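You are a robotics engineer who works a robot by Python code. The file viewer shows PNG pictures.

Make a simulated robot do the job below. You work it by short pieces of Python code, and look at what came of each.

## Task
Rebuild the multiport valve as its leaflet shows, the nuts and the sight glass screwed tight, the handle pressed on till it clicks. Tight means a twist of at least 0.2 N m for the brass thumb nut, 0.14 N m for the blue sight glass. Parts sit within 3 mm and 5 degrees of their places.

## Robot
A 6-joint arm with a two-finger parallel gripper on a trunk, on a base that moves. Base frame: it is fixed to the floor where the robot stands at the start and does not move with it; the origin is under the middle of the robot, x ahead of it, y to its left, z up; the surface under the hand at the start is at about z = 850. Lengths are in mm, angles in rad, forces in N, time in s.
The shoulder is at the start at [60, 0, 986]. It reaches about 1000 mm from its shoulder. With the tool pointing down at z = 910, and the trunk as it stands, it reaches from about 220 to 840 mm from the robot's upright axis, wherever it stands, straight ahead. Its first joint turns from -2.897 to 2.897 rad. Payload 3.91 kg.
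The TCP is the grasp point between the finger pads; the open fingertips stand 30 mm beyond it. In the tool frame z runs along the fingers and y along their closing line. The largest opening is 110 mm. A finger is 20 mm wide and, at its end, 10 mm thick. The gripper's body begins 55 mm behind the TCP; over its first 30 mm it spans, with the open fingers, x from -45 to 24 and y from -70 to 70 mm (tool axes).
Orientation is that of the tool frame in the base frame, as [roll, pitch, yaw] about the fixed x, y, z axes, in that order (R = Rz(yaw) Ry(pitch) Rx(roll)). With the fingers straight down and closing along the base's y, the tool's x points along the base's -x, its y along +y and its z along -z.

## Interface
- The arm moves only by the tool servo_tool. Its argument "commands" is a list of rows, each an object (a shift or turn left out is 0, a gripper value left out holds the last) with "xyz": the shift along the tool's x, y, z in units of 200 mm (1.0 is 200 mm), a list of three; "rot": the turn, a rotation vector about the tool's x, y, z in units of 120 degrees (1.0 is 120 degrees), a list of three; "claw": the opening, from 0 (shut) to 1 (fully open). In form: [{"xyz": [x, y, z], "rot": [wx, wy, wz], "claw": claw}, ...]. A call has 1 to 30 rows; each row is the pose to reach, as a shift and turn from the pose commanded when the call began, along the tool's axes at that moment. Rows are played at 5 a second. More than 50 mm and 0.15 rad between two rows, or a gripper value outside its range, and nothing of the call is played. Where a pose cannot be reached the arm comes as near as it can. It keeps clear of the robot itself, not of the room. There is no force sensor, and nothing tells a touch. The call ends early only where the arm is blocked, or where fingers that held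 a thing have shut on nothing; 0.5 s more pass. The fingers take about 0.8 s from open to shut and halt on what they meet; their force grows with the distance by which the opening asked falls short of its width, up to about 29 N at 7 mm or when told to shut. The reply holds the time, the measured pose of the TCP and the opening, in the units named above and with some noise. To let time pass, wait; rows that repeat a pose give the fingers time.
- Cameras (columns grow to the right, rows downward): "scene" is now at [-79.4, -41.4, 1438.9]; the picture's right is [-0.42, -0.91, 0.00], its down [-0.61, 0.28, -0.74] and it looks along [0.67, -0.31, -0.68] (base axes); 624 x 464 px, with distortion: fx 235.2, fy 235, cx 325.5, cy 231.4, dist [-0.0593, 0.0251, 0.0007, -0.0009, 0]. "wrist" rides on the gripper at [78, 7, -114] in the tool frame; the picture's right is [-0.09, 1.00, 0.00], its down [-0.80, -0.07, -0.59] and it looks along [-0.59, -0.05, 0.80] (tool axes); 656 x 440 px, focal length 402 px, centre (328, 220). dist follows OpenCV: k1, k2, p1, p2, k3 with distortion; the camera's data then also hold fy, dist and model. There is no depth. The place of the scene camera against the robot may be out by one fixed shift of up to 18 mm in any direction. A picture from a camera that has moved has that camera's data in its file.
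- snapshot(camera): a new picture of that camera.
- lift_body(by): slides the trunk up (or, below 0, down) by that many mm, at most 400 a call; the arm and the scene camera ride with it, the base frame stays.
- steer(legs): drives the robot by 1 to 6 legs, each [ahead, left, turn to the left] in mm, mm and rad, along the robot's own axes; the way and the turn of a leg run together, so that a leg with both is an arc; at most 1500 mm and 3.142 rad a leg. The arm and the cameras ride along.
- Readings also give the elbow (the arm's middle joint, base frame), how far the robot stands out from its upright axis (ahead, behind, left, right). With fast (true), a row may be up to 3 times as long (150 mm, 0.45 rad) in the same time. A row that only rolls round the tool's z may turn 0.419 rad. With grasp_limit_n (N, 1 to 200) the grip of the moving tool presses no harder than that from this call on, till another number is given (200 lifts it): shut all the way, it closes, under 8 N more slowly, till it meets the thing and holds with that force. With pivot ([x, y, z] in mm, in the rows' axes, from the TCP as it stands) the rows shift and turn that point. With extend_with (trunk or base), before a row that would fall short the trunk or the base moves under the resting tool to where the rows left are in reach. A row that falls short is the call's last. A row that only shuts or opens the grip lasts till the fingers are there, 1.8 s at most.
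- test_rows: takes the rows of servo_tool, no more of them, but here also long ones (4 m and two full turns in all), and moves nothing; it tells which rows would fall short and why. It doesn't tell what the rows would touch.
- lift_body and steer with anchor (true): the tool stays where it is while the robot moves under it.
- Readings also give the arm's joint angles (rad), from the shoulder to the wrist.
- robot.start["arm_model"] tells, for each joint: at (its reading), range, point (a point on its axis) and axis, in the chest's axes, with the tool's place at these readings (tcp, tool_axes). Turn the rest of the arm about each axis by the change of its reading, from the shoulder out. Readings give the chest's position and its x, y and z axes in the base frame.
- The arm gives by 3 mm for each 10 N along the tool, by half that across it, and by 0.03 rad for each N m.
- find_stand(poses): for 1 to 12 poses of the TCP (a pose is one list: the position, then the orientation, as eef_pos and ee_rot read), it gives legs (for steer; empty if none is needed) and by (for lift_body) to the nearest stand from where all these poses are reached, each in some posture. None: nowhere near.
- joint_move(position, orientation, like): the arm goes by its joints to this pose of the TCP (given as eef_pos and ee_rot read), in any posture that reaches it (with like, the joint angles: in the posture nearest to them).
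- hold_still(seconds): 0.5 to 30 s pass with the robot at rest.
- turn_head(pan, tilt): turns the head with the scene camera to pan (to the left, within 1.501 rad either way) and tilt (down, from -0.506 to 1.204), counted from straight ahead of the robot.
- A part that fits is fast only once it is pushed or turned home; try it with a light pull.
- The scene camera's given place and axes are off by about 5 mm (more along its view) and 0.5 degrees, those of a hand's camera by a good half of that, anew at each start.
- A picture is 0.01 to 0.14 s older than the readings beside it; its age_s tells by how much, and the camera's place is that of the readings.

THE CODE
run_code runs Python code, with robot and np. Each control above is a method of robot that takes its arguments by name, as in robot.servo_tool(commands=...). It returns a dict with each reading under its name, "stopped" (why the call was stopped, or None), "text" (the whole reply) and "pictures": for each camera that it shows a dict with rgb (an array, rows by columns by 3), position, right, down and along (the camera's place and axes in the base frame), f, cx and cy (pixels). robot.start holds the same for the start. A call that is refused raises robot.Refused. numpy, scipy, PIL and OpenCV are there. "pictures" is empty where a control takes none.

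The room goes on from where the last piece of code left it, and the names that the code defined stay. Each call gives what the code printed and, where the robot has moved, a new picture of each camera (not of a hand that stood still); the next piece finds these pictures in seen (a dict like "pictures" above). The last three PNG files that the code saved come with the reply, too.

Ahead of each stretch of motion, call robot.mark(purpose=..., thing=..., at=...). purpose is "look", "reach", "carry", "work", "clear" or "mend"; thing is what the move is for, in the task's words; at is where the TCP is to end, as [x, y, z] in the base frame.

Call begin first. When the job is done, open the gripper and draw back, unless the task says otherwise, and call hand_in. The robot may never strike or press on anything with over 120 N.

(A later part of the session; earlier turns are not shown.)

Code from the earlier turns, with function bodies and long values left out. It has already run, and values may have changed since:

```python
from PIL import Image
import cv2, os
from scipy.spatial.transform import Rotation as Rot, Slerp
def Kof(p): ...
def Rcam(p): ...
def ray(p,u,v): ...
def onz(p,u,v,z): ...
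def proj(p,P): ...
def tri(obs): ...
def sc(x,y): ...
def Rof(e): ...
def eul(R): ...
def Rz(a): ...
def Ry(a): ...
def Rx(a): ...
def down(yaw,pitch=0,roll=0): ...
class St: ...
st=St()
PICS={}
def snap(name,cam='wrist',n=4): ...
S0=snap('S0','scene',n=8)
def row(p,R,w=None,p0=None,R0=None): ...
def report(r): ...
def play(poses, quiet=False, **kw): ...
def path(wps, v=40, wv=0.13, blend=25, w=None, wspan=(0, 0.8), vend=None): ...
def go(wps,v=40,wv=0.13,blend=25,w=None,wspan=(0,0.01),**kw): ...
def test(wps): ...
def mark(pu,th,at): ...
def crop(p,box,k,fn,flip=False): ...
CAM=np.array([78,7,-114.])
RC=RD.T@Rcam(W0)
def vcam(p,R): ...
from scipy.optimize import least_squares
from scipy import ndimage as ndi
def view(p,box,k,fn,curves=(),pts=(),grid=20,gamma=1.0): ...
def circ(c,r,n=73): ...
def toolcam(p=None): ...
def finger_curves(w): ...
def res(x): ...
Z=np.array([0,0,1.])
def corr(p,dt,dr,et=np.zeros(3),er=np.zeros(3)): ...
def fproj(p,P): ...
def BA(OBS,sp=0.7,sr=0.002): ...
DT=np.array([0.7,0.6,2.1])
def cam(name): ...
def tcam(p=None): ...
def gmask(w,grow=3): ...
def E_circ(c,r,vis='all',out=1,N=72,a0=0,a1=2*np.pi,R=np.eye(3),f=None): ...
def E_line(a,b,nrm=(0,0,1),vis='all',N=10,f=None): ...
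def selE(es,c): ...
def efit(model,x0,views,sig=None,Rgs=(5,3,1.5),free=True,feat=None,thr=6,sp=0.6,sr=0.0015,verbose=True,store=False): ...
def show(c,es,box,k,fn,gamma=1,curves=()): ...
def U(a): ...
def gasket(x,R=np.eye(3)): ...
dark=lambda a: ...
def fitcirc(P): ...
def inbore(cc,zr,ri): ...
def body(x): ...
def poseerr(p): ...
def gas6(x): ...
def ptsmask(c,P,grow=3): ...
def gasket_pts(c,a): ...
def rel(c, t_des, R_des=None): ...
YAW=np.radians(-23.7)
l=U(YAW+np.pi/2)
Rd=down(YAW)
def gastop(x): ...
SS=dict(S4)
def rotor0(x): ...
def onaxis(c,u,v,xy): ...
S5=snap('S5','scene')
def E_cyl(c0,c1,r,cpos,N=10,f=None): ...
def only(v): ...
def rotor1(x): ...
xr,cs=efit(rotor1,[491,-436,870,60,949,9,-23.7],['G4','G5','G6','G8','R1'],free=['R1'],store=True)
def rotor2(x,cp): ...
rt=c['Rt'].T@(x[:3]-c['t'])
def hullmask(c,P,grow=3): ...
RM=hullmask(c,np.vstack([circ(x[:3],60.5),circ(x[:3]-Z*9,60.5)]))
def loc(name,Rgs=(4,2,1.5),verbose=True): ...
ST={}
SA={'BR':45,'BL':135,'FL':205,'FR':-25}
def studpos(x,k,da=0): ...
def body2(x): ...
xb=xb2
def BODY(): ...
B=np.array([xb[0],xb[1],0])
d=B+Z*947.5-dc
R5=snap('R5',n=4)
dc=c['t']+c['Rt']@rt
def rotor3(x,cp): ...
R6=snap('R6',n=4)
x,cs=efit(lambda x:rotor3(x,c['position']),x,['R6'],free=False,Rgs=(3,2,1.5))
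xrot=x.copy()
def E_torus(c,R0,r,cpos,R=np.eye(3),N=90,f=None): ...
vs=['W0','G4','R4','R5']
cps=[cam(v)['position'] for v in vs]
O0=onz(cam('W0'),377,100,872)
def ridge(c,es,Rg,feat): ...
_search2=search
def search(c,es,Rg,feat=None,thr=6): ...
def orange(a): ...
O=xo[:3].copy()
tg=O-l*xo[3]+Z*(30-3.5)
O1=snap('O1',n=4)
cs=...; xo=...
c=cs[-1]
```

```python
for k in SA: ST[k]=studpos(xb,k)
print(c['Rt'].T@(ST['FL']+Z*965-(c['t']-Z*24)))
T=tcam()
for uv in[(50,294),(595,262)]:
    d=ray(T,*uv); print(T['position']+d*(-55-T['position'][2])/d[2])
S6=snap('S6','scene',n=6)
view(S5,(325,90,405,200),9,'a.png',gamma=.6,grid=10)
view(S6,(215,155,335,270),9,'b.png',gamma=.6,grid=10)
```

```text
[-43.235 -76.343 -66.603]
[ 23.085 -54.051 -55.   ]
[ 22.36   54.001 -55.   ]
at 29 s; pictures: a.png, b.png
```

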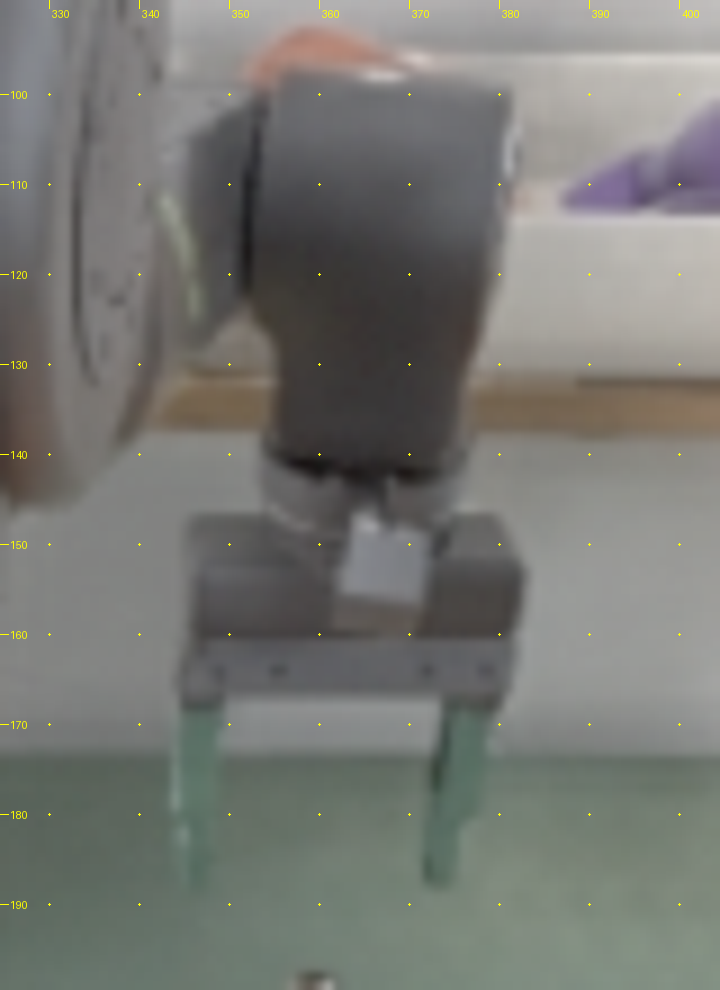

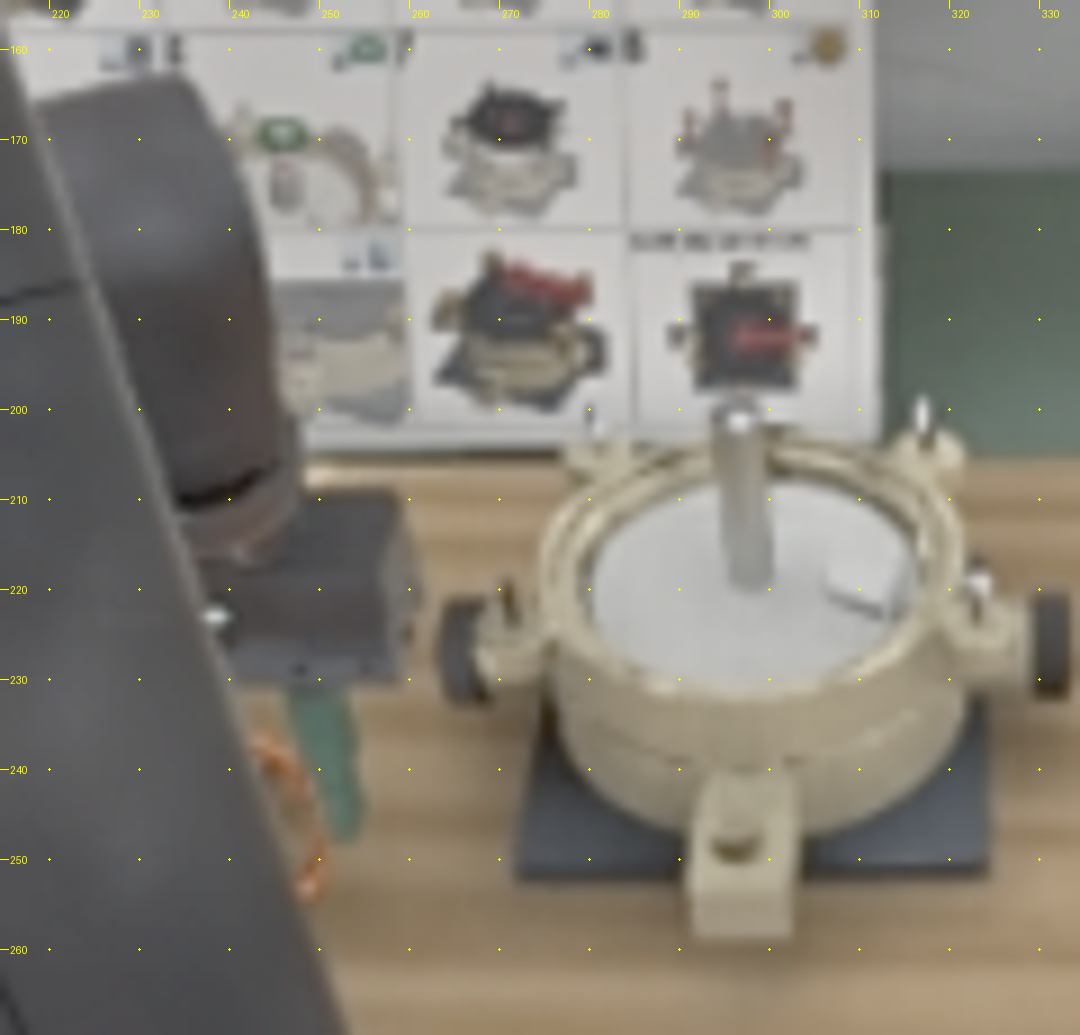

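```python
r=go([(st.p+st.R@np.array([-.4,-1.7,24.3]),None,12)],w=16)
O2=snap('O2',n=4); print(poseerr(O2))
def ring5(x): return [E_circ(x[:3],xo[3],N=120,R=Rot.from_rotvec([x[3],x[4],0],degrees=True).as_matrix())]
x,cs=efit(ring5,[*xo[:3],0,0],['O2'],feat=orange,free=False,Rgs=(8,3,2)); c=cs[0]; ot=c['Rt'].T@(x[:3]-c['t']); print(ot)
```

```text
t 30.0 pos [480.4, -33.0, 899.3] err [-1.1  3.8  0.5] rerr [-0.001 -0.001  0.004] w 15.7 q [-0.075, 0.541, 0.0, 1.751, -0.002, 0.848, 0.487] 
(array([0.22, 3.2 , 1.57]), array([-0.3, -0.3,  4.4]))
x  [509.643  25.973 871.962   0.659   0.283]
sd [0.422 0.266 0.728 0.439 0.506]
  O2 36 med 0.1 [0. 0. 0.] [0. 0. 0.]
[-1.92  65.758 28.362]
at 30 s; pictures: scene, wrist
```

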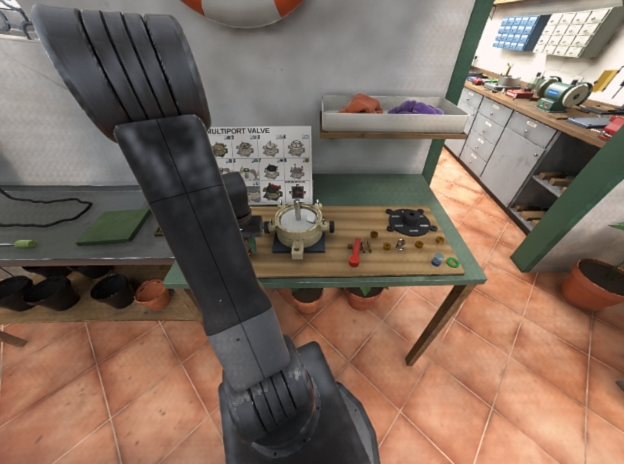

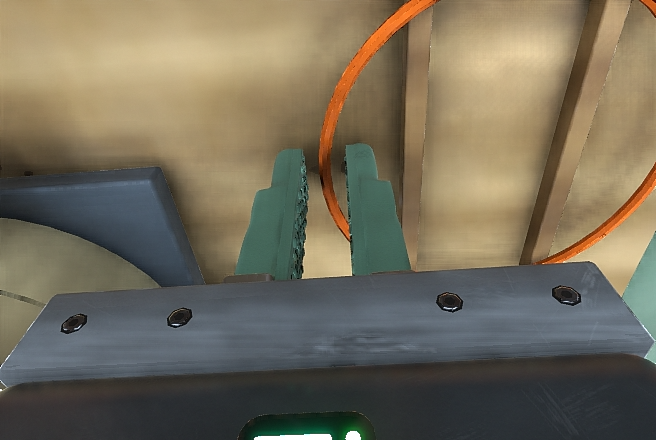

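```python
p1=st.p+st.R@np.array([-.6,0,2.0])
r=play([(p1,st.R,13),(p1,st.R,0)])
O3=snap('O3',n=4); print(poseerr(O3))
x,cs=efit(ring5,[*xo[:3],0,0],['O3'],feat=orange,free=False,Rgs=(8,3,2)); c=cs[0]; ot=c['Rt'].T@(x[:3]-c['t']); print(ot)
```

```text
t 30.7 pos [482.5, -35.3, 897.1] err [0.5 1.7 0.3] rerr [0.001 0.001 0.001] w 4.1 q [-0.072, 0.546, 0.0, 1.751, -0.002, 0.845, 0.483] 
(array([-1.15,  1.06, -0.66]), array([-0.4,  1.7,  2.1]))
x  [508.722  23.746 870.897   1.635  -0.48 ]
sd [0.965 0.388 2.142 1.345 1.001]
  O3 23 med 0.13 [0. 0. 0.] [0. 0. 0.]
[-1.65  65.885 25.132]
at 31 s; pictures: scene, wrist
```

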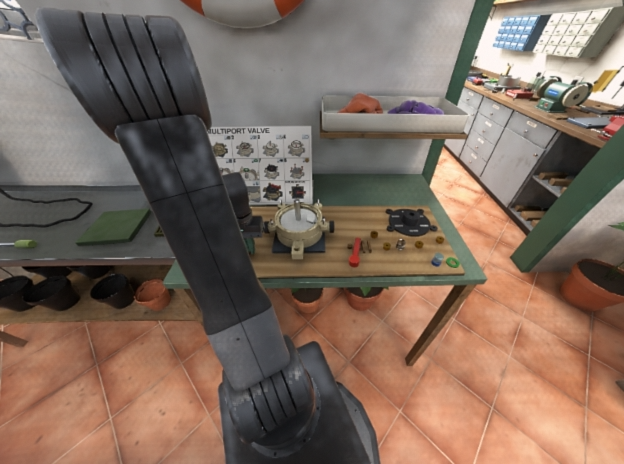

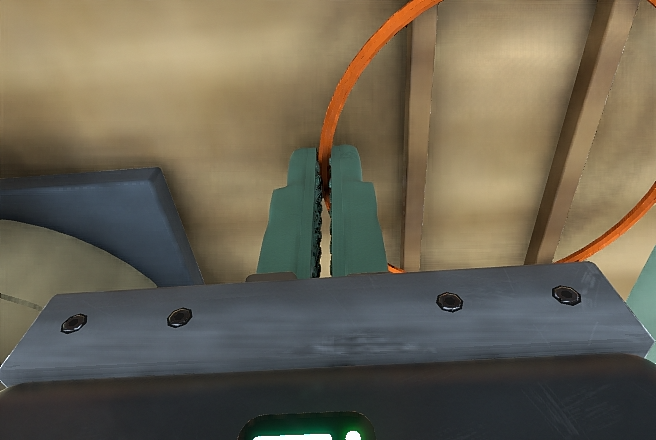

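```python
mark('carry','O-ring',B-l*66+Z*975)
r=go([(np.r_[st.p[:2],1068],None,30)])
O4=snap('O4',n=4); print(poseerr(O4)); S7=snap('S7','scene')
c=cam('O4')
def ring5(x): return [E_circ(x[:3],xo[3],N=360,R=Rot.from_rotvec([x[3],x[4],0],degrees=True).as_matrix())]
x,cs=efit(ring5,[*(c['t']+c['Rt']@[-1,66,26]),0,0],['O4'],feat=orange,free=False,Rgs=(8,3,1,0)); ot=c['Rt'].T@(x[:3]-c['t']); print(ot)
show(c,ring5(x),(250,0,656,290),3,'a.png')
```

```text
t 32.9 pos [483.6, -36.0, 1068.5] err [1.6 1.  0.5] rerr [0.001 0.001 0.001] w 4.1 q [-0.073, 0.307, 0.0, 1.513, 0.0, 1.321, 0.483] 
(array([0.68, 1.09, 0.67]), array([-1.5,  1.2,  1.4]))
x  [ 510.132   23.743 1044.724    0.303   -0.186]
sd [0.519 0.186 1.18  0.717 0.586]
  O4 71 med 0.1 [0. 0. 0.] [0. 0. 0.]
[-1.213 65.713 23.824]
at 33 s; pictures: scene, wrist, a.png
```

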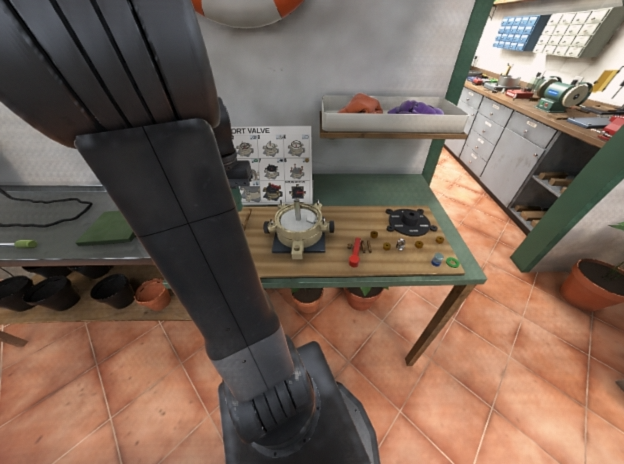

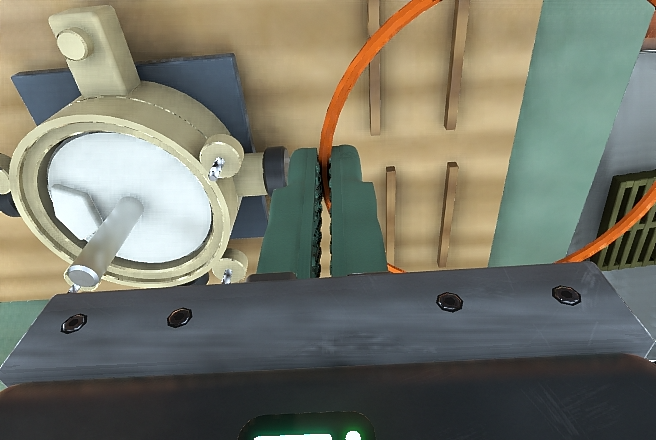

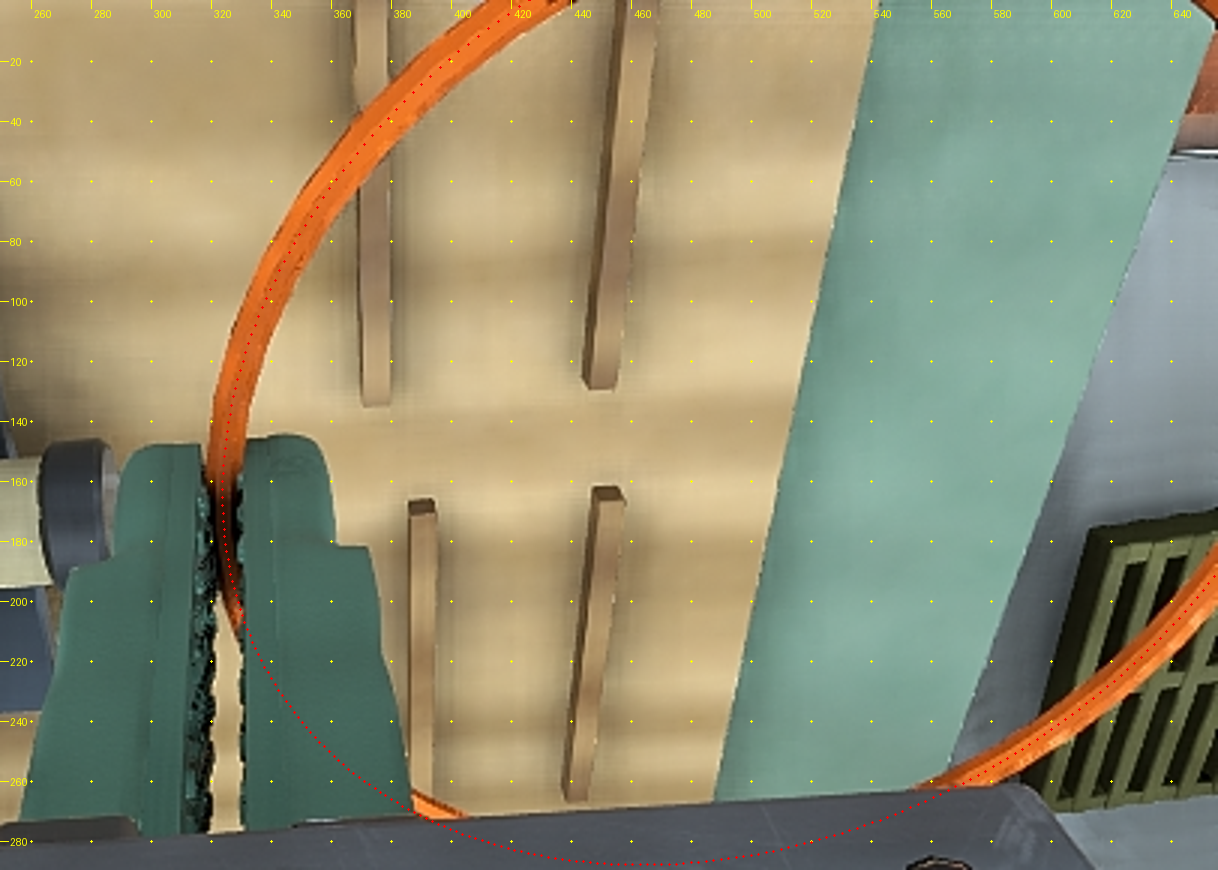

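```python
x,cs=efit(ring5,[*(c['t']+c['Rt']@[-1,66,25.7]),0,0],['O4'],sig=[5,5,.8,.5,.3],feat=orange,free=False,Rgs=(3,1,0)); ot=c['Rt'].T@(x[:3]-c['t']); print(ot)
OM=ptsmask(c,circ(x[:3],xo[3],3000),grow=13)
Rr=down(YAW,0,np.radians(-2.5))
tO=B+Z*947-Rr@ot; print(tO)
r=go([(np.r_[tO[:2],1068],Rr),(tO+Z*12,Rr,22)],blend=15)
O5=snap('O5',n=4); print(poseerr(O5))
def shaftmask(c): return hullmask(c,np.vstack([circ(np.r_[xrot[:2],930],9.5),circ(np.r_[xrot[:2],1009],9.5)]))|hullmask(c,circ(np.r_[xrot[:2],930],60))
O5['mask']=OM|shaftmask(cam('O5'))
c=loc('O5'); oc=c['t']+c['Rt']@ot; print(oc,oc[:2]-B[:2],c['t']-st.p)
show(c,BODY(),(250,0,656,290),3,'a.png',curves=[c['t']+(circ(ot,xo[3]))@c['Rt'].T])
```

```text
x  [ 510.242   23.725 1044.437    0.481   -0.262]
sd [0.197 0.132 0.435 0.36  0.242]
  O4 71 med 0.11 [0. 0. 0.] [0. 0. 0.]
[-1.321 65.741 24.111]
[ 466.137 -266.666  973.955]
t 35.6 pos [466.4, -265.5, 985.9] err [ 0.3  1.2 -0.1] rerr [-0.001 -0.001 -0.004] w 4.1 q [0.426, 0.52, 0.0, 1.478, -0.047, 1.141, 0.012] 
(array([-1.61,  0.98,  0.08]), array([ 1. ,  0.6, -2.8]))
x  [0.]
sd [1.]
  O5 87 med 0.13 [ 1.87 -0.31 -0.43] [-1.3 -0.7  0.4]
[ 493.717 -207.432  958.631] [0.394 0.589] [ 0.251  0.665 -0.348]
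at 36 s; pictures: scene, wrist, a.png
```

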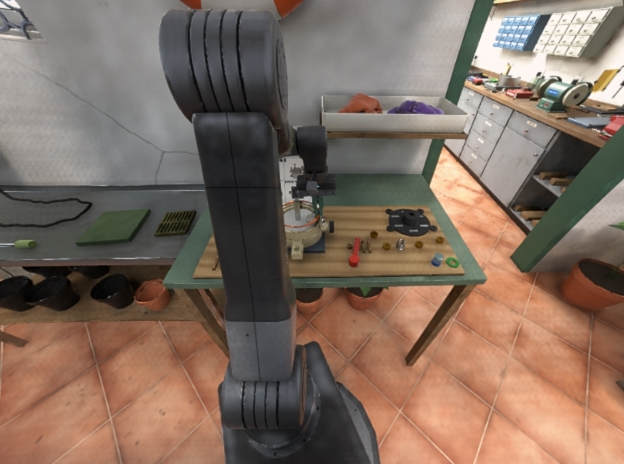

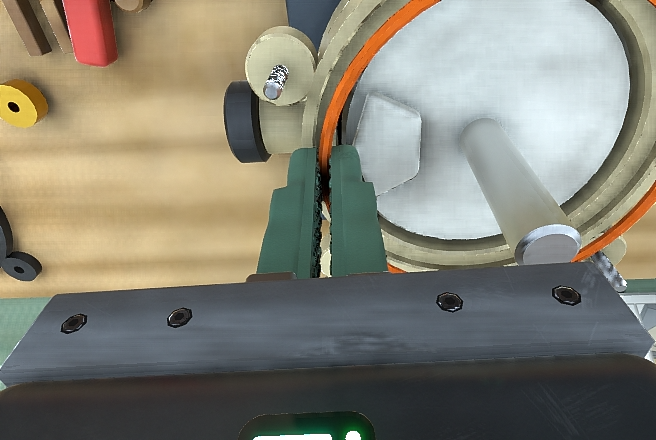

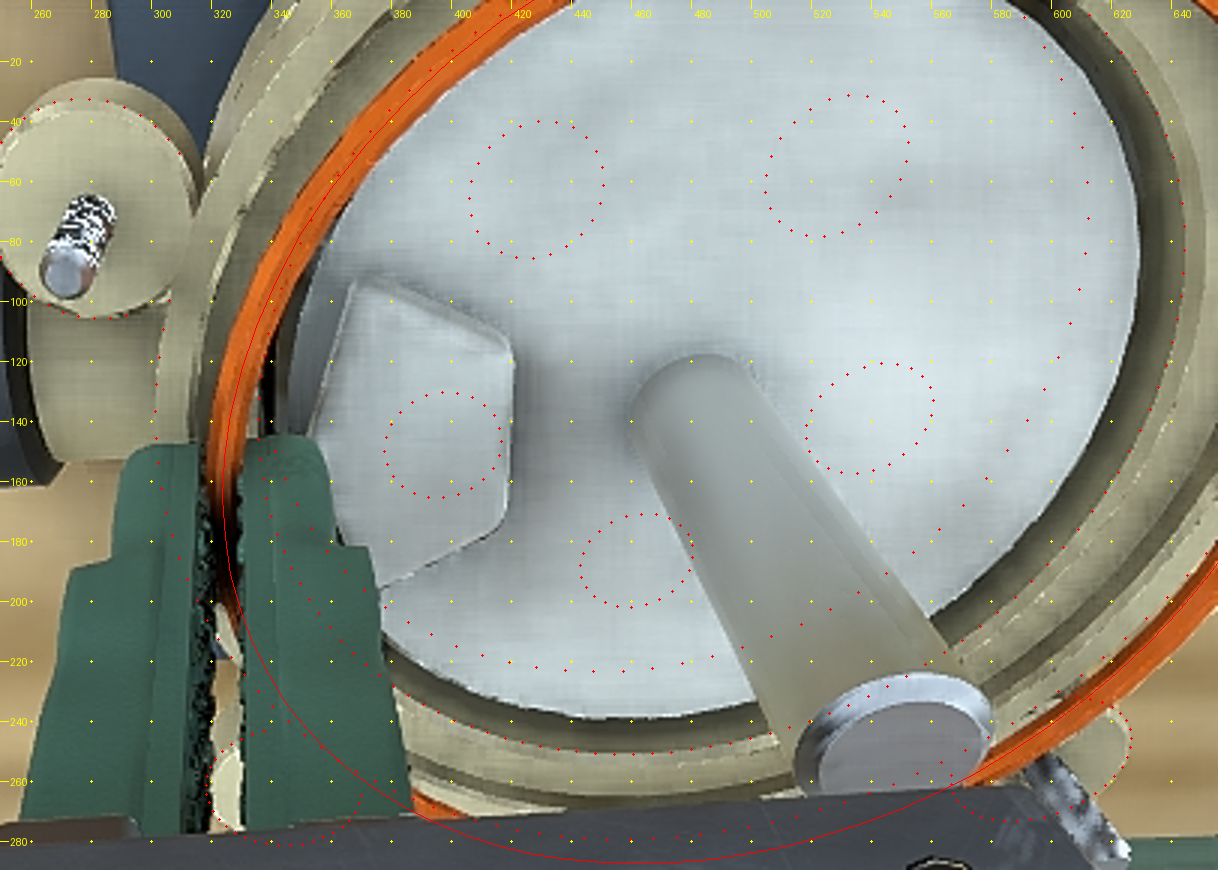

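```python
_snap=snap
def snap(name,cam='wrist',n=4):
    p=_snap(name,cam,n)
    if cam=='wrist':   # average the two independent noisy readings of the tool's pose
        Rt=Rcam(p)@RC.T; t=p['position']-Rt@CAM; p['raw']=(t,Rt)
        Rm=Rot.from_matrix([Rt,p['R']]).mean().as_matrix(); tm=(t+p['tcp'])/2; M=Rm@RC
        p.update(position=tm+Rm@CAM,right=M[:,0],down=M[:,1],along=M[:,2])
    return p
r=go([(st.p+np.array([-.3,-.4,-11.2]),None,6)])
O6=snap('O6',n=4); print(poseerr(O6))
O6['mask']=OM|shaftmask(cam('O6'))
c=loc('O6'); oc=c['t']+c['Rt']@ot; print(oc,oc[:2]-B[:2],c['t']-st.p,c['t'])
show(c,BODY(),(250,0,656,290),3,'a.png',curves=[c['t']+(circ(ot,xo[3]))@c['Rt'].T])
```

```text
t 36.5 pos [466.0, -267.4, 976.2] err [ 0.2 -0.3  1.4] rerr [-0.002 -0.002 -0.004] w 4.1 q [0.429, 0.534, 0.0, 1.491, -0.049, 1.115, 0.009] 
(array([-0.12, -0.92,  1.32]), array([-0.7, -1.6, -2.9]))
x  [0.]
sd [1.]
  O6 70 med 0.13 [0.49 0.5  0.11] [-0.9 -0.2  1.5]
[ 493.53  -208.918  949.183] [ 0.206 -0.898] [ 0.375 -0.415  1.429] [ 466.212 -267.481  976.184]
at 37 s; pictures: scene, wrist, a.png
```

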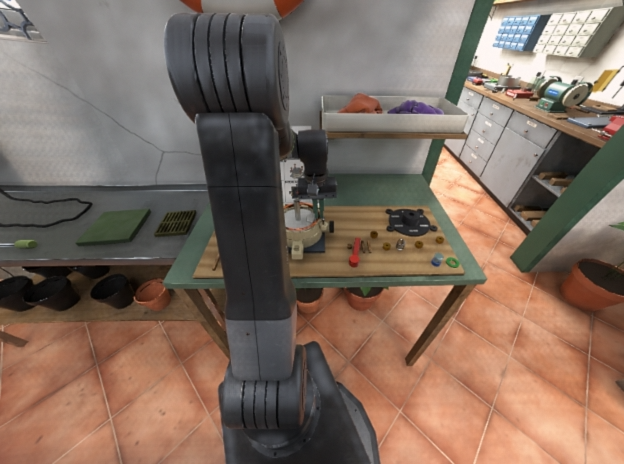

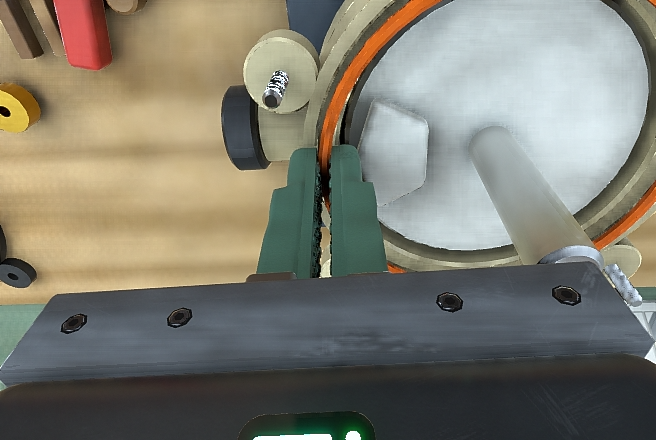

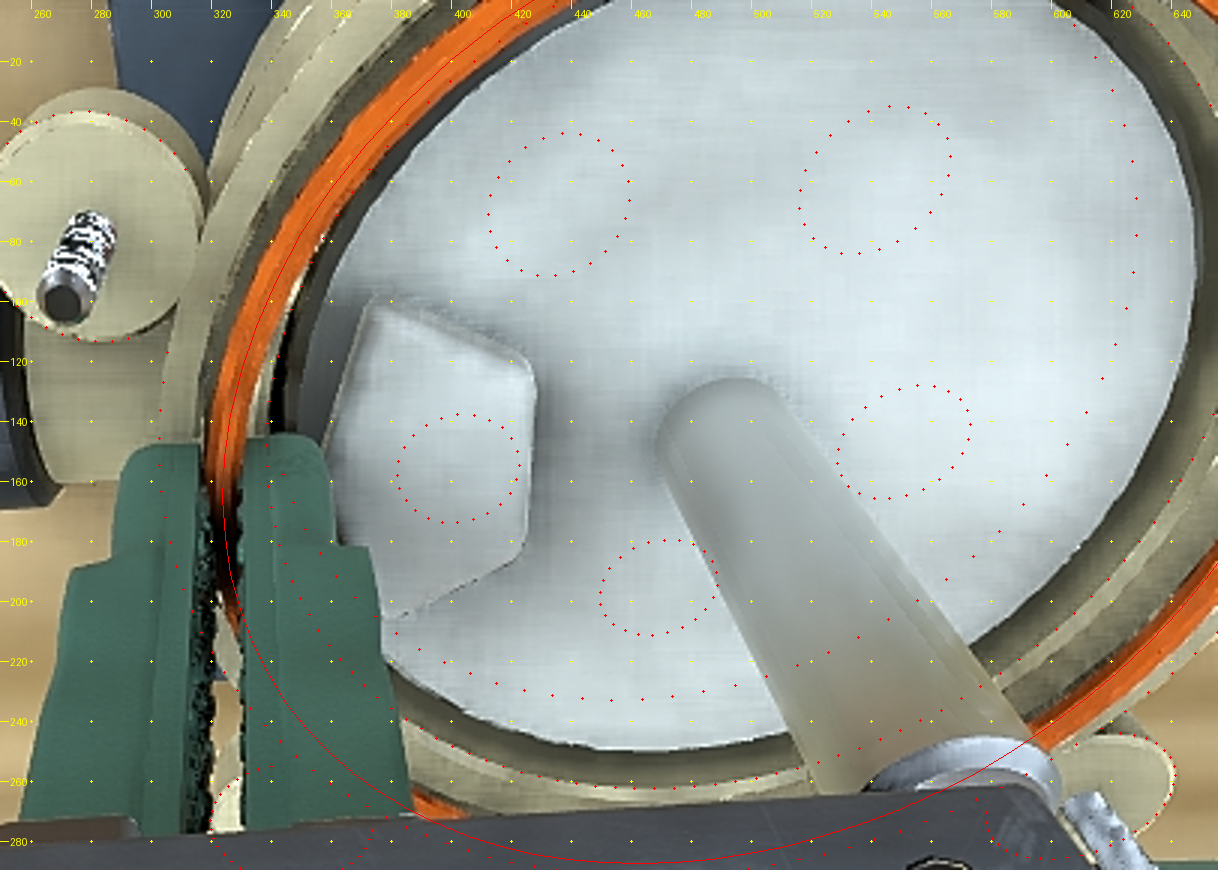

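```python
p1=st.p+np.array([0,.5,-1.7])
mark('clear','O-ring',p1+Z*80)
r=play([(p1,st.R,None),(p1,st.R,14)])
O7=snap('O7',n=4); print(poseerr(O7)); S8=snap('S8','scene')
c=cam('O7'); O7['mask']=ptsmask(c,circ(B+Z*941,xo[3],3000),grow=11)|shaftmask(c)
c=loc('O7')
x,cs=efit(ring5,[*(B+Z*941),0,0],['O7'],feat=orange,free=False,Rgs=(8,3,1))
show(c,ring5(x),(250,0,656,290),3,'a.png')
```

```text
t 37.5 pos [467.1, -265.4, 976.8] err [1.3 1.2 3.7] rerr [-0.005 -0.002 -0.002] w 13.8 q [0.426, 0.532, 0.0, 1.494, -0.052, 1.112, 0.014] 
(array([0.16, 0.97, 3.95]), array([-5.5, -2.2, -1.9]))
x  [0.]
sd [1.]
  O7 95 med 0.16 [ 0.2  -0.3  -0.87] [-1.  0.  1.]
x  [ 493.763 -208.756  941.219    0.854    0.211]
sd [0.238 0.205 0.44  0.324 0.323]
  O7 109 med 0.22 [0. 0. 0.] [0. 0. 0.]
at 38 s; pictures: scene, wrist, a.png
```

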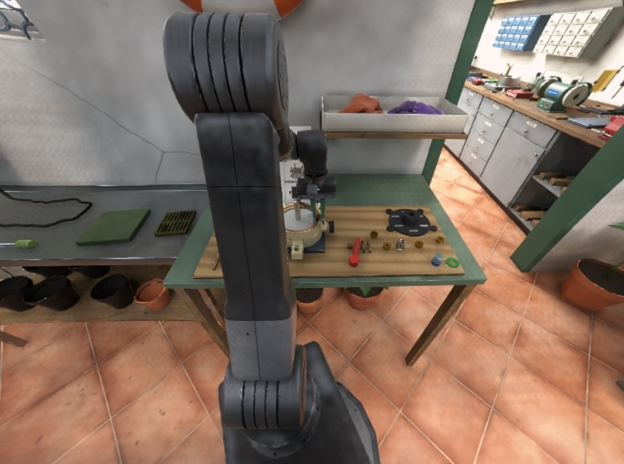

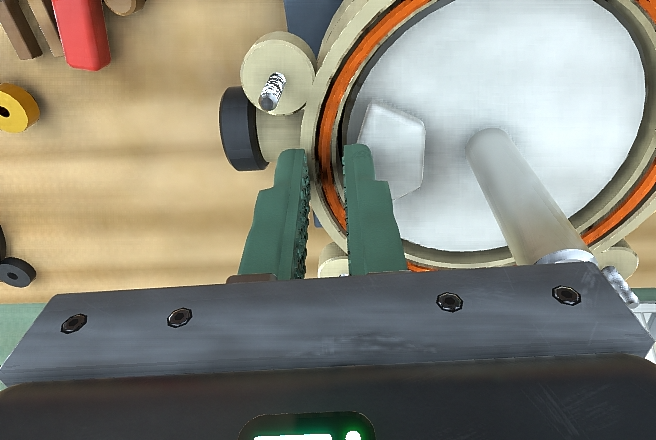

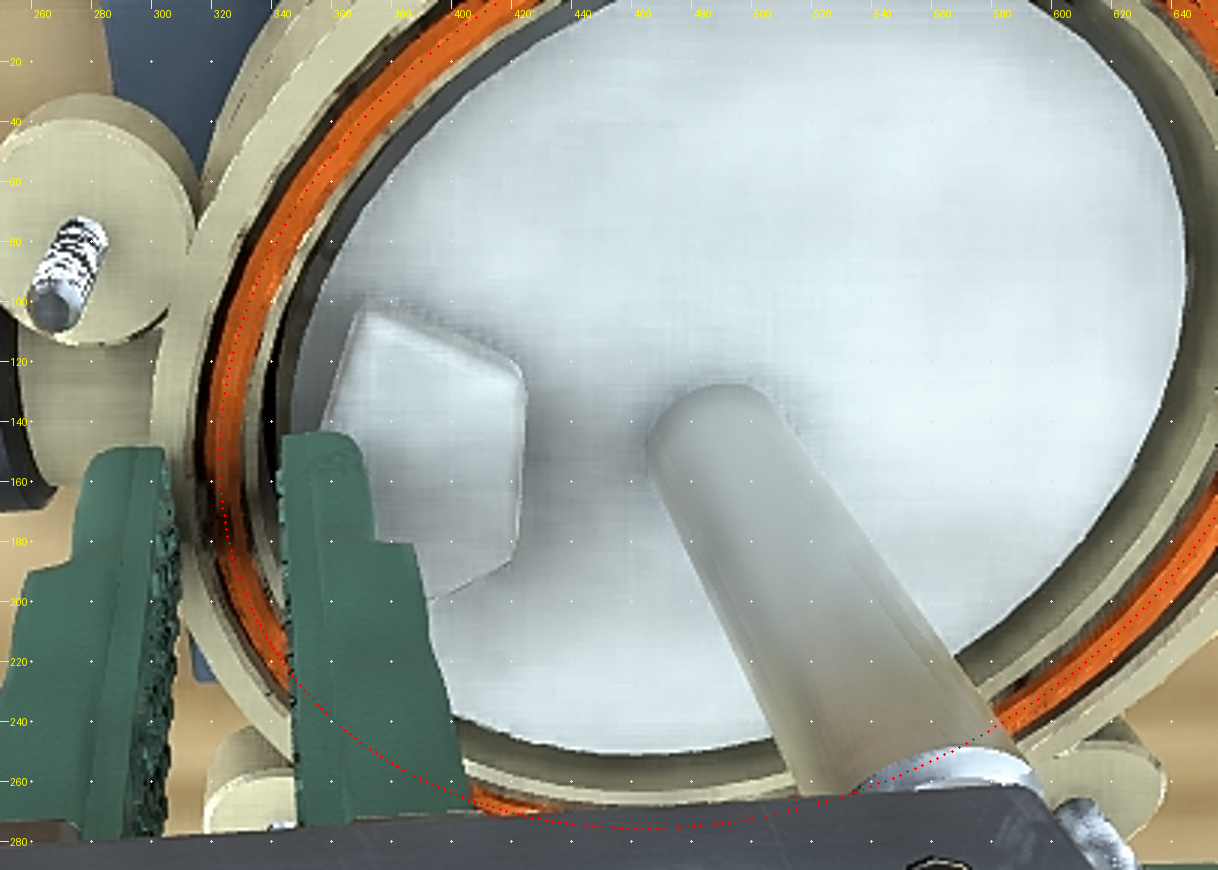

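```python
names=['L2','R1','G1','R2','O1','G2','O2']
tiles=[]
for nme in names:
    p=PICS[nme]; T=tcam(p); rowi=[]
    for sg in(-1,1):
        u,v=fproj(T,np.array([9.3,sg*p['w']/2,30]))[0].round().astype(int)
        box=(int(u-25+sg*8),int(v-8),int(u+25+sg*8),int(v+14)); view(T,box,8,'t.png',grid=5,gamma=.7); rowi.append(np.array(Image.open('t.png')))
    tiles.append(np.hstack(rowi)); print(nme,p['w'])
os.remove('t.png'); Image.fromarray(np.vstack(tiles)).save('a.png')
```

```text
L2 109.9
R1 80.3
G1 70.0
R2 34.5
O1 21.7
G2 17.8
O2 15.7
at 38 s; pictures: a.png
```

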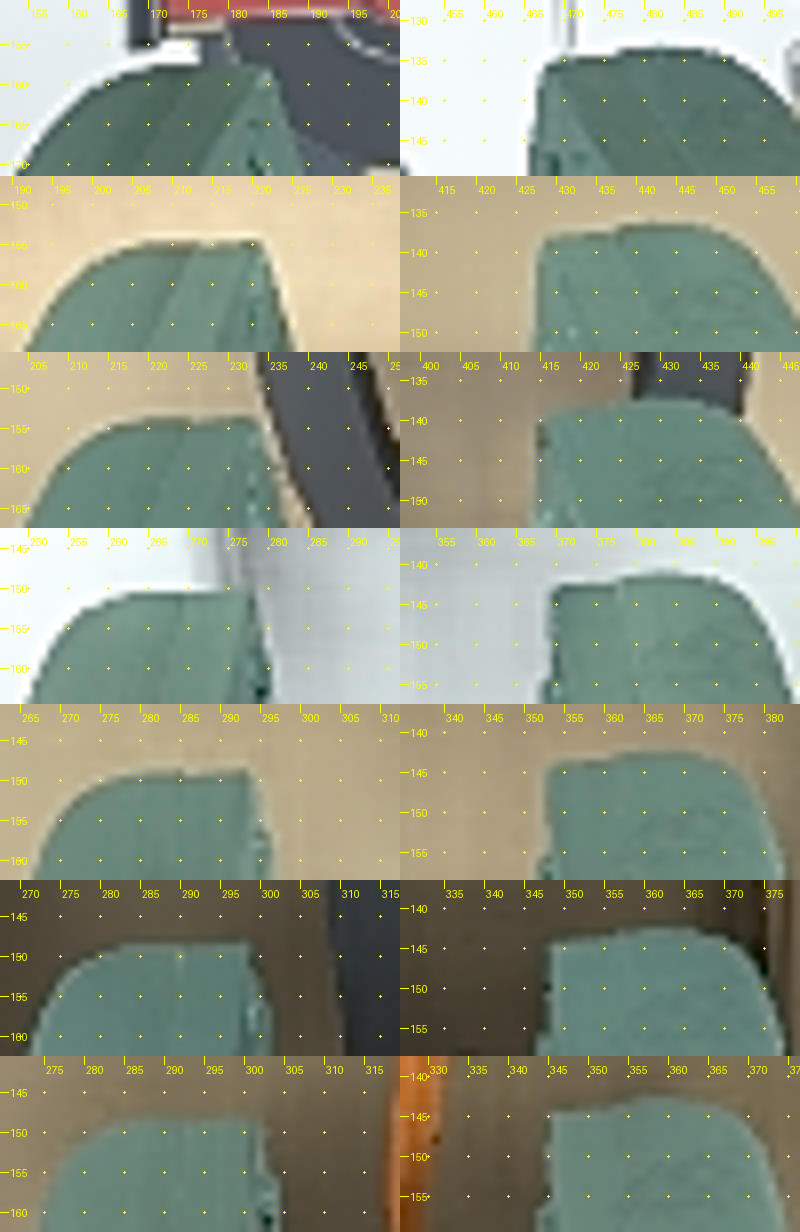

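```python
TIP=[(109.95,(184.7,157.8),(467.6,135.4)),(80.1,(221.2,154.4),(427.6,138.2)),(70,(233.5,153.5),(414.7,139.3)),(34.3,(278.0,150.2),(369.0,142.6)),(21.85,(293.7,148.8),(352.8,144.0)),(17.9,(298.5,148.5),(348.1,144.2)),(15.8,(301.9,148.3),(345.1,144.5))]
def res(x):
    T=tcam(); T['position']=CAM+x[:3]; h,g=x[3:5]; r=[]
    for w,a,b in TIP: r+=list((fproj(T,np.array([[h,-w/2-g,30],[h,w/2+g,30]]))-[a,b]).ravel())
    r+=list((fproj(T,np.array([[-h,-55-g,30],[-h,55+g,30],[-h,-35-g,30]]))-[(197.5,198),(462.5,177.5),(243.5,193)]).ravel())
    return r
o=least_squares(res,[0,0,0,9.5,.8]); print(o.x,np.abs(o.fun).max())
sh=Rd@(o.x[:3]-DT); DT=o.x[:3].copy(); print(sh)
x0=xb.copy(); x0[:2]+=sh[:2]; x0[[3,5,7,10,12]]+=sh[2]; xrot[:3]+=sh
c=cam('O4'); PICS['O4']['mask']=OM|hullmask(c,np.vstack([circ(np.r_[xrot[:2],932],9.5),circ(np.r_[xrot[:2],1011],9.5)]))|hullmask(c,circ(np.r_[xrot[:2],932],59),1)
xb,cs=efit(body2,x0,['W0','L2','G4','G5','G6','G7','R1','R3','R4','R5','O4','O5'],thr=3,Rgs=(3,1.5),store=True)
B=np.array([xb[0],xb[1],0])
for k in SA: ST[k]=studpos(xb,k)
view(cam('O4'),(0,0,200,130),6,'a.png',grid=10)
view(cam('O5'),(0,0,200,150),6,'b.png',grid=10)
```

```text
[1.419 0.788 0.326 9.462 0.707] 0.777984426205478
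[-0.583  0.461  1.774]
x  [ 492.369 -207.665  -23.654  946.168   75.704  939.705   61.621  920.358   34.9      9.384  916.264   87.844  944.922   13.484    0.054   -0.108   -0.225
    0.138]
sd [0.222 0.204 0.057 0.354 0.131 0.358 0.105 0.387 0.067 0.027 0.418 0.148 0.348 0.029 0.084 0.072 0.064 0.066]
  W0 318 med 0.12 [-0.16  0.19  0.24] [-0.  -1.1 -0.3]
  L2 56 med 0.2 [ 0.49  0.32 -0.06] [ 1.1 -0.8 -1. ]
  G4 197 med 0.11 [-0.49 -0.29  0.69] [-0.9 -0.2  1.4]
  G5 188 med 0.12 [-0.35 -0.47  1.43] [-0.9  0.2 -0.5]
  G6 167 med 0.11 [ 0.19 -0.6  -0.05] [-0.8 -0.5 -0.9]
  G7 168 med 0.11 [ 0.19 -0.45  0.07] [-0.2 -1.1 -0.2]
  R1 26 med 0.11 [-0.61  0.59 -0.14] [0.2 0.4 0.7]
  R3 149 med 0.2 [-1.14 -0.08 -0.35] [-0.7 -0.3  0.7]
  R4 146 med 0.12 [-0.81 -0.07 -1.18] [-1.   0.4  1.2]
  R5 206 med 0.14 [ 0.33  0.83 -0.64] [-0.5 -0.9 -1.7]
  O4 147 med 0.14 [0.79 0.51 0.17] [-1.2 -1.6  1.2]
  O5 87 med 0.12 [ 1.57 -0.48 -0.18] [-1.3 -0.4  0.2]
at 38 s; pictures: a.png, b.png
```

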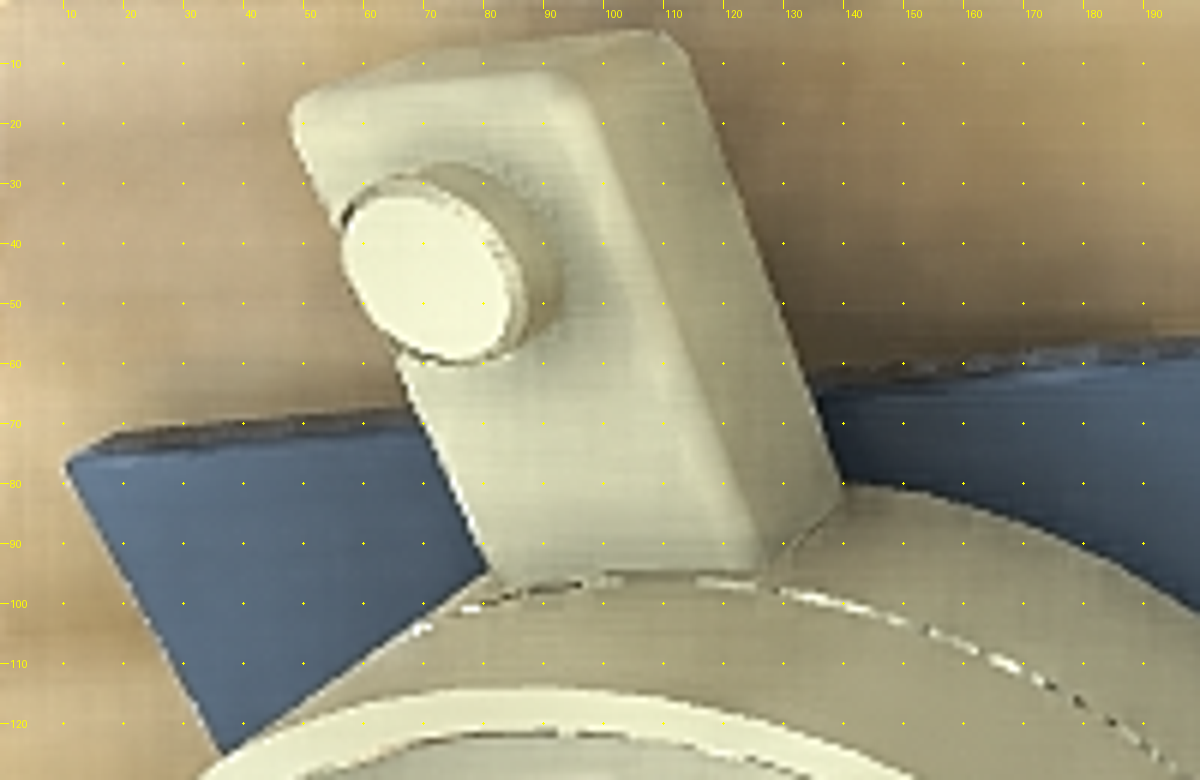

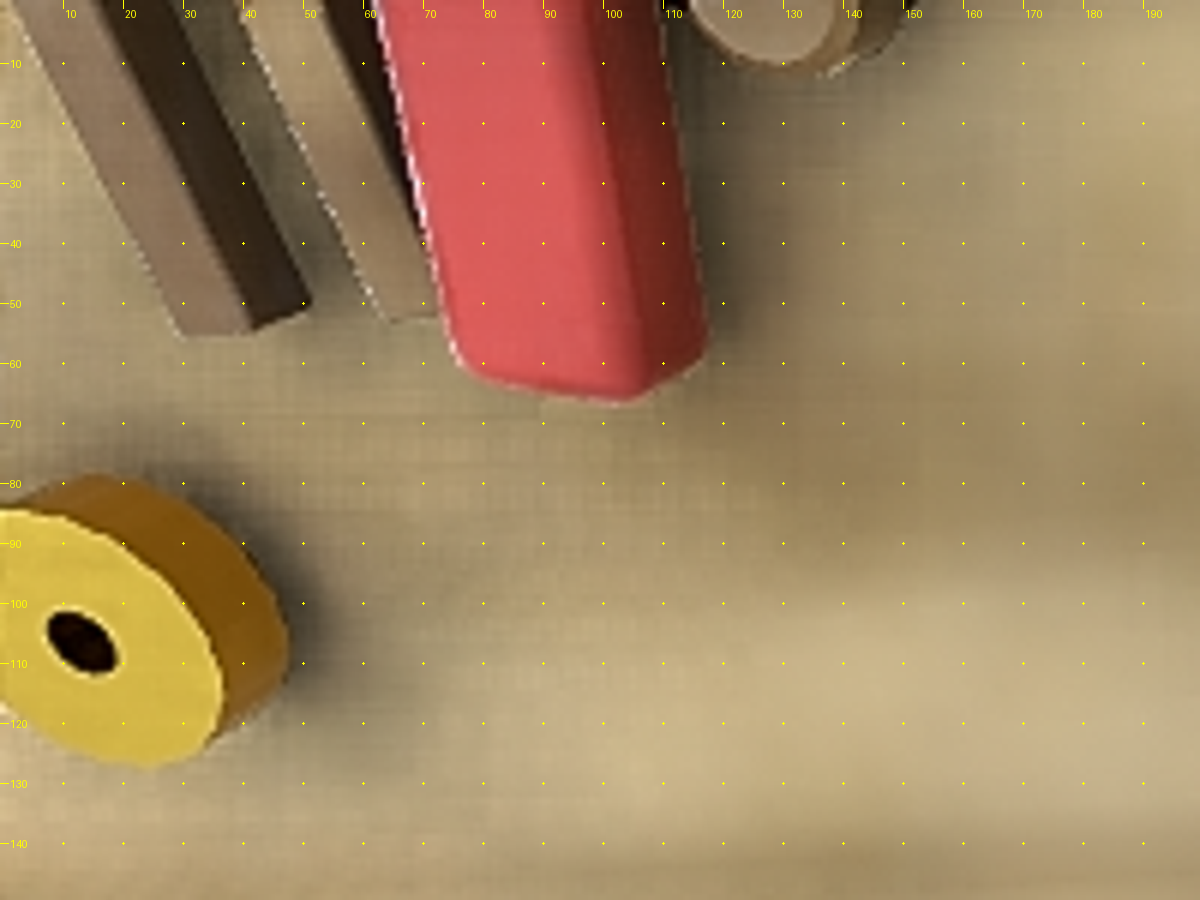

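```python
nut1,e=tri([(cam('O5'),13,106.3),(cam('O6'),2.5,111)]); print(nut1,e)
nut1=onz(cam('O5'),13,106.3,877)
KP=[((359.6,198.4),[490.6,-435.3,951]),((373.9,233),nut1),((388.7,210.8),onz(cam('R1'),153,139,871)),((390,227.6),onz(cam('R2'),55,3,871)))]
for k,uv in enumerate([(399,529),(345,553),(360,592),(424,591),(447,552)]): KP.append(((220+uv[0]/5-.5,110+uv[1]/5-.5),B+Z*xb[7]+xb[8]*U(YAW+k*2*np.pi/5)))
KP.append(((192.5,276),onz(cam('W0'),504.5,39,863)))
def scorr(p,x):
    M=Rot.from_rotvec(x[3:]).as_matrix()@Rcam(p); return dict(p,position=p['position']+x[:3],right=M[:,0],down=M[:,1],along=M[:,2])
o=least_squares(lambda x:np.r_[(proj(scorr(S0,x),[k[1] for k in KP])-[k[0] for k in KP]).ravel()/.4,x[:3]/12,x[3:]/.009],np.zeros(6)); XS=o.x; print(XS,(o.fun[:-6]*.4).round(1))
SC=scorr(dict(S0,rgb=SS['rgb']),XS)
PART={k:onz(SC,u,v,z) for k,(u,v,z) in dict(n1=(373.9,233,877),n2=(386.6,244.9,877),n3=(419,242.9,877),n4=(439.9,238.1,877),spring=(399.5,246.8,863),washer=(452.3,261.7,867),glass=(435.7,262.5,863),hub=(353.8,258.5,887),htip=(357.5,237.3,883),lid=(411.2,213.8,900)).items()}
for k,v in PART.items(): print(k,v)
print(onaxis(SC,401,241,PART['spring'][:2]),onaxis(SC,438.5,256,PART['glass'][:2]))
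for k in('spring','washer','glass','n4','lid'): test([(np.r_[PART[k][:2],895],Rd)])
```

```text
Traceback (most recent call last):
  File "code50", line 4
    KP=[((359.6,198.4),[490.6,-435.3,951]),((373.9,233),nut1),((388.7,210.8),onz(cam('R1'),153,139,871)),((390,227.6),onz(cam('R2'),55,3,871)))]
                                                                                                                                              ^
SyntaxError: closing parenthesis ')' does not match opening parenthesis '['
at 38 s; pictures: none, as the robot has not moved
```

```python
nut1=onz(cam('O5'),13,106.3,877)
KP=[((359.6,198.4),[490.6,-435.3,951]),((373.9,233),nut1),((388.7,210.8),onz(cam('R1'),153,139,871)),((390,227.6),onz(cam('R2'),55,3,871))]
for k,uv in enumerate([(399,529),(345,553),(360,592),(424,591),(447,552)]): KP.append(((220+uv[0]/5-.5,110+uv[1]/5-.5),B+Z*xb[7]+xb[8]*U(YAW+k*2*np.pi/5)))
KP.append(((192.5,276),onz(cam('W0'),504.5,39,863)))
def scorr(p,x):
    M=Rot.from_rotvec(x[3:]).as_matrix()@Rcam(p); return dict(p,position=p['position']+x[:3],right=M[:,0],down=M[:,1],along=M[:,2])
o=least_squares(lambda x:np.r_[(proj(scorr(S0,x),[k[1] for k in KP])-[k[0] for k in KP]).ravel()/.4,x[:3]/12,x[3:]/.009],np.zeros(6)); XS=o.x; print(XS,(o.fun[:-6]*.4).round(1))
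SC=scorr(dict(S0,rgb=SS['rgb']),XS)
PART={k:onz(SC,u,v,z) for k,(u,v,z) in dict(n1=(373.9,233,877),n2=(386.6,244.9,877),n3=(419,242.9,877),n4=(439.9,238.1,877),spring=(399.5,246.8,863),washer=(452.3,261.7,867),glass=(435.7,262.5,863),hub=(353.8,258.5,887),htip=(357.5,237.3,883),lid=(411.2,213.8,900)).items()}
for k,v in PART.items(): print(k,v)
print(onaxis(SC,401,241,PART['spring'][:2]),onaxis(SC,438.5,256,PART['glass'][:2]))
for k in('spring','washer','glass','n4','lid'): test([(np.r_[PART[k][:2],895],Rd)])
```

```text
[  0.766  -0.238 -16.768  -0.001   0.002   0.001] [-0.   0.1  0.3  0.3  0.3 -0.6 -0.7 -0.6  0.   0.4  0.3  0.2  0.1  0.2  0.1  0.3 -0.1  0.2 -0.3 -0.6]
n1 [ 382.672 -436.057  877.   ]
n2 [ 317.754 -442.369  877.   ]
n3 [ 280.432 -545.409  877.   ]
n4 [ 268.263 -626.189  877.   ]
spring [ 302.777 -486.544  863.   ]
washer [ 178.471 -594.58   867.   ]
glass [ 200.317 -548.022  863.   ]
hub [ 304.746 -311.906  887.   ]
htip [ 382.593 -370.698  883.   ]
lid [ 392.708 -599.107  900.   ]
[ 303.466 -485.952  889.672] [ 201.236 -547.513  892.737]
every row is in reach
every row is in reach
every row is in reach
every row is in reach
every row is in reach
at 38 s; pictures: scene, wrist
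```

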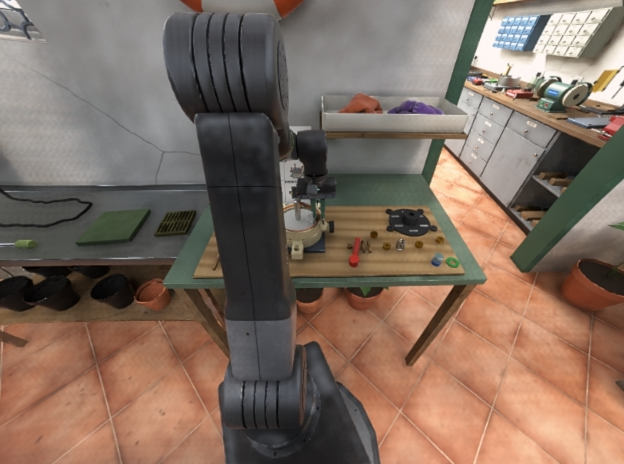

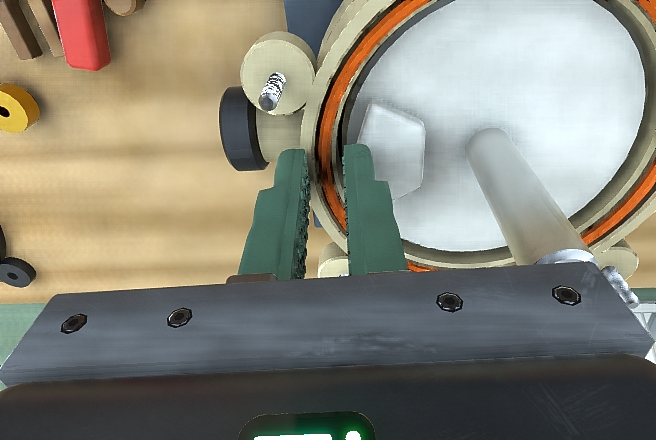

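```python
SP=PART['spring']*[1,1,0]
mark('reach','spring',SP+Z*898)
r=go([(st.p+Z*52,Rd,25),(SP+Z*1015+(B-SP)*.15,Rd),(SP+Z*950,Rd,30)],w=60,wspan=(.25,.6),blend=30)
P1=snap('P1',n=6); print(poseerr(P1)); S9=snap('S9','scene')
c=cam('P1')
view(c,(270,50,390,170),9,'a.png',[circ(SP+Z*863,13),circ(SP+Z*890,13)],grid=10)
view(S9,(260,190,340,265),12,'b.png',grid=10)
```

```text
t 40.9 pos [302.4, -486.5, 952.0] err [-0.4  0.   2. ] rerr [-0.002 -0.001  0.001] w 58.0 q [0.988, 0.679, 0.0, 1.319, 0.0, 1.14, -0.574] 
(array([-0.29, -0.59,  0.95]), array([-2. , -0.9,  0.5]))
at 41 s; pictures: scene, wrist, a.png, b.png
```

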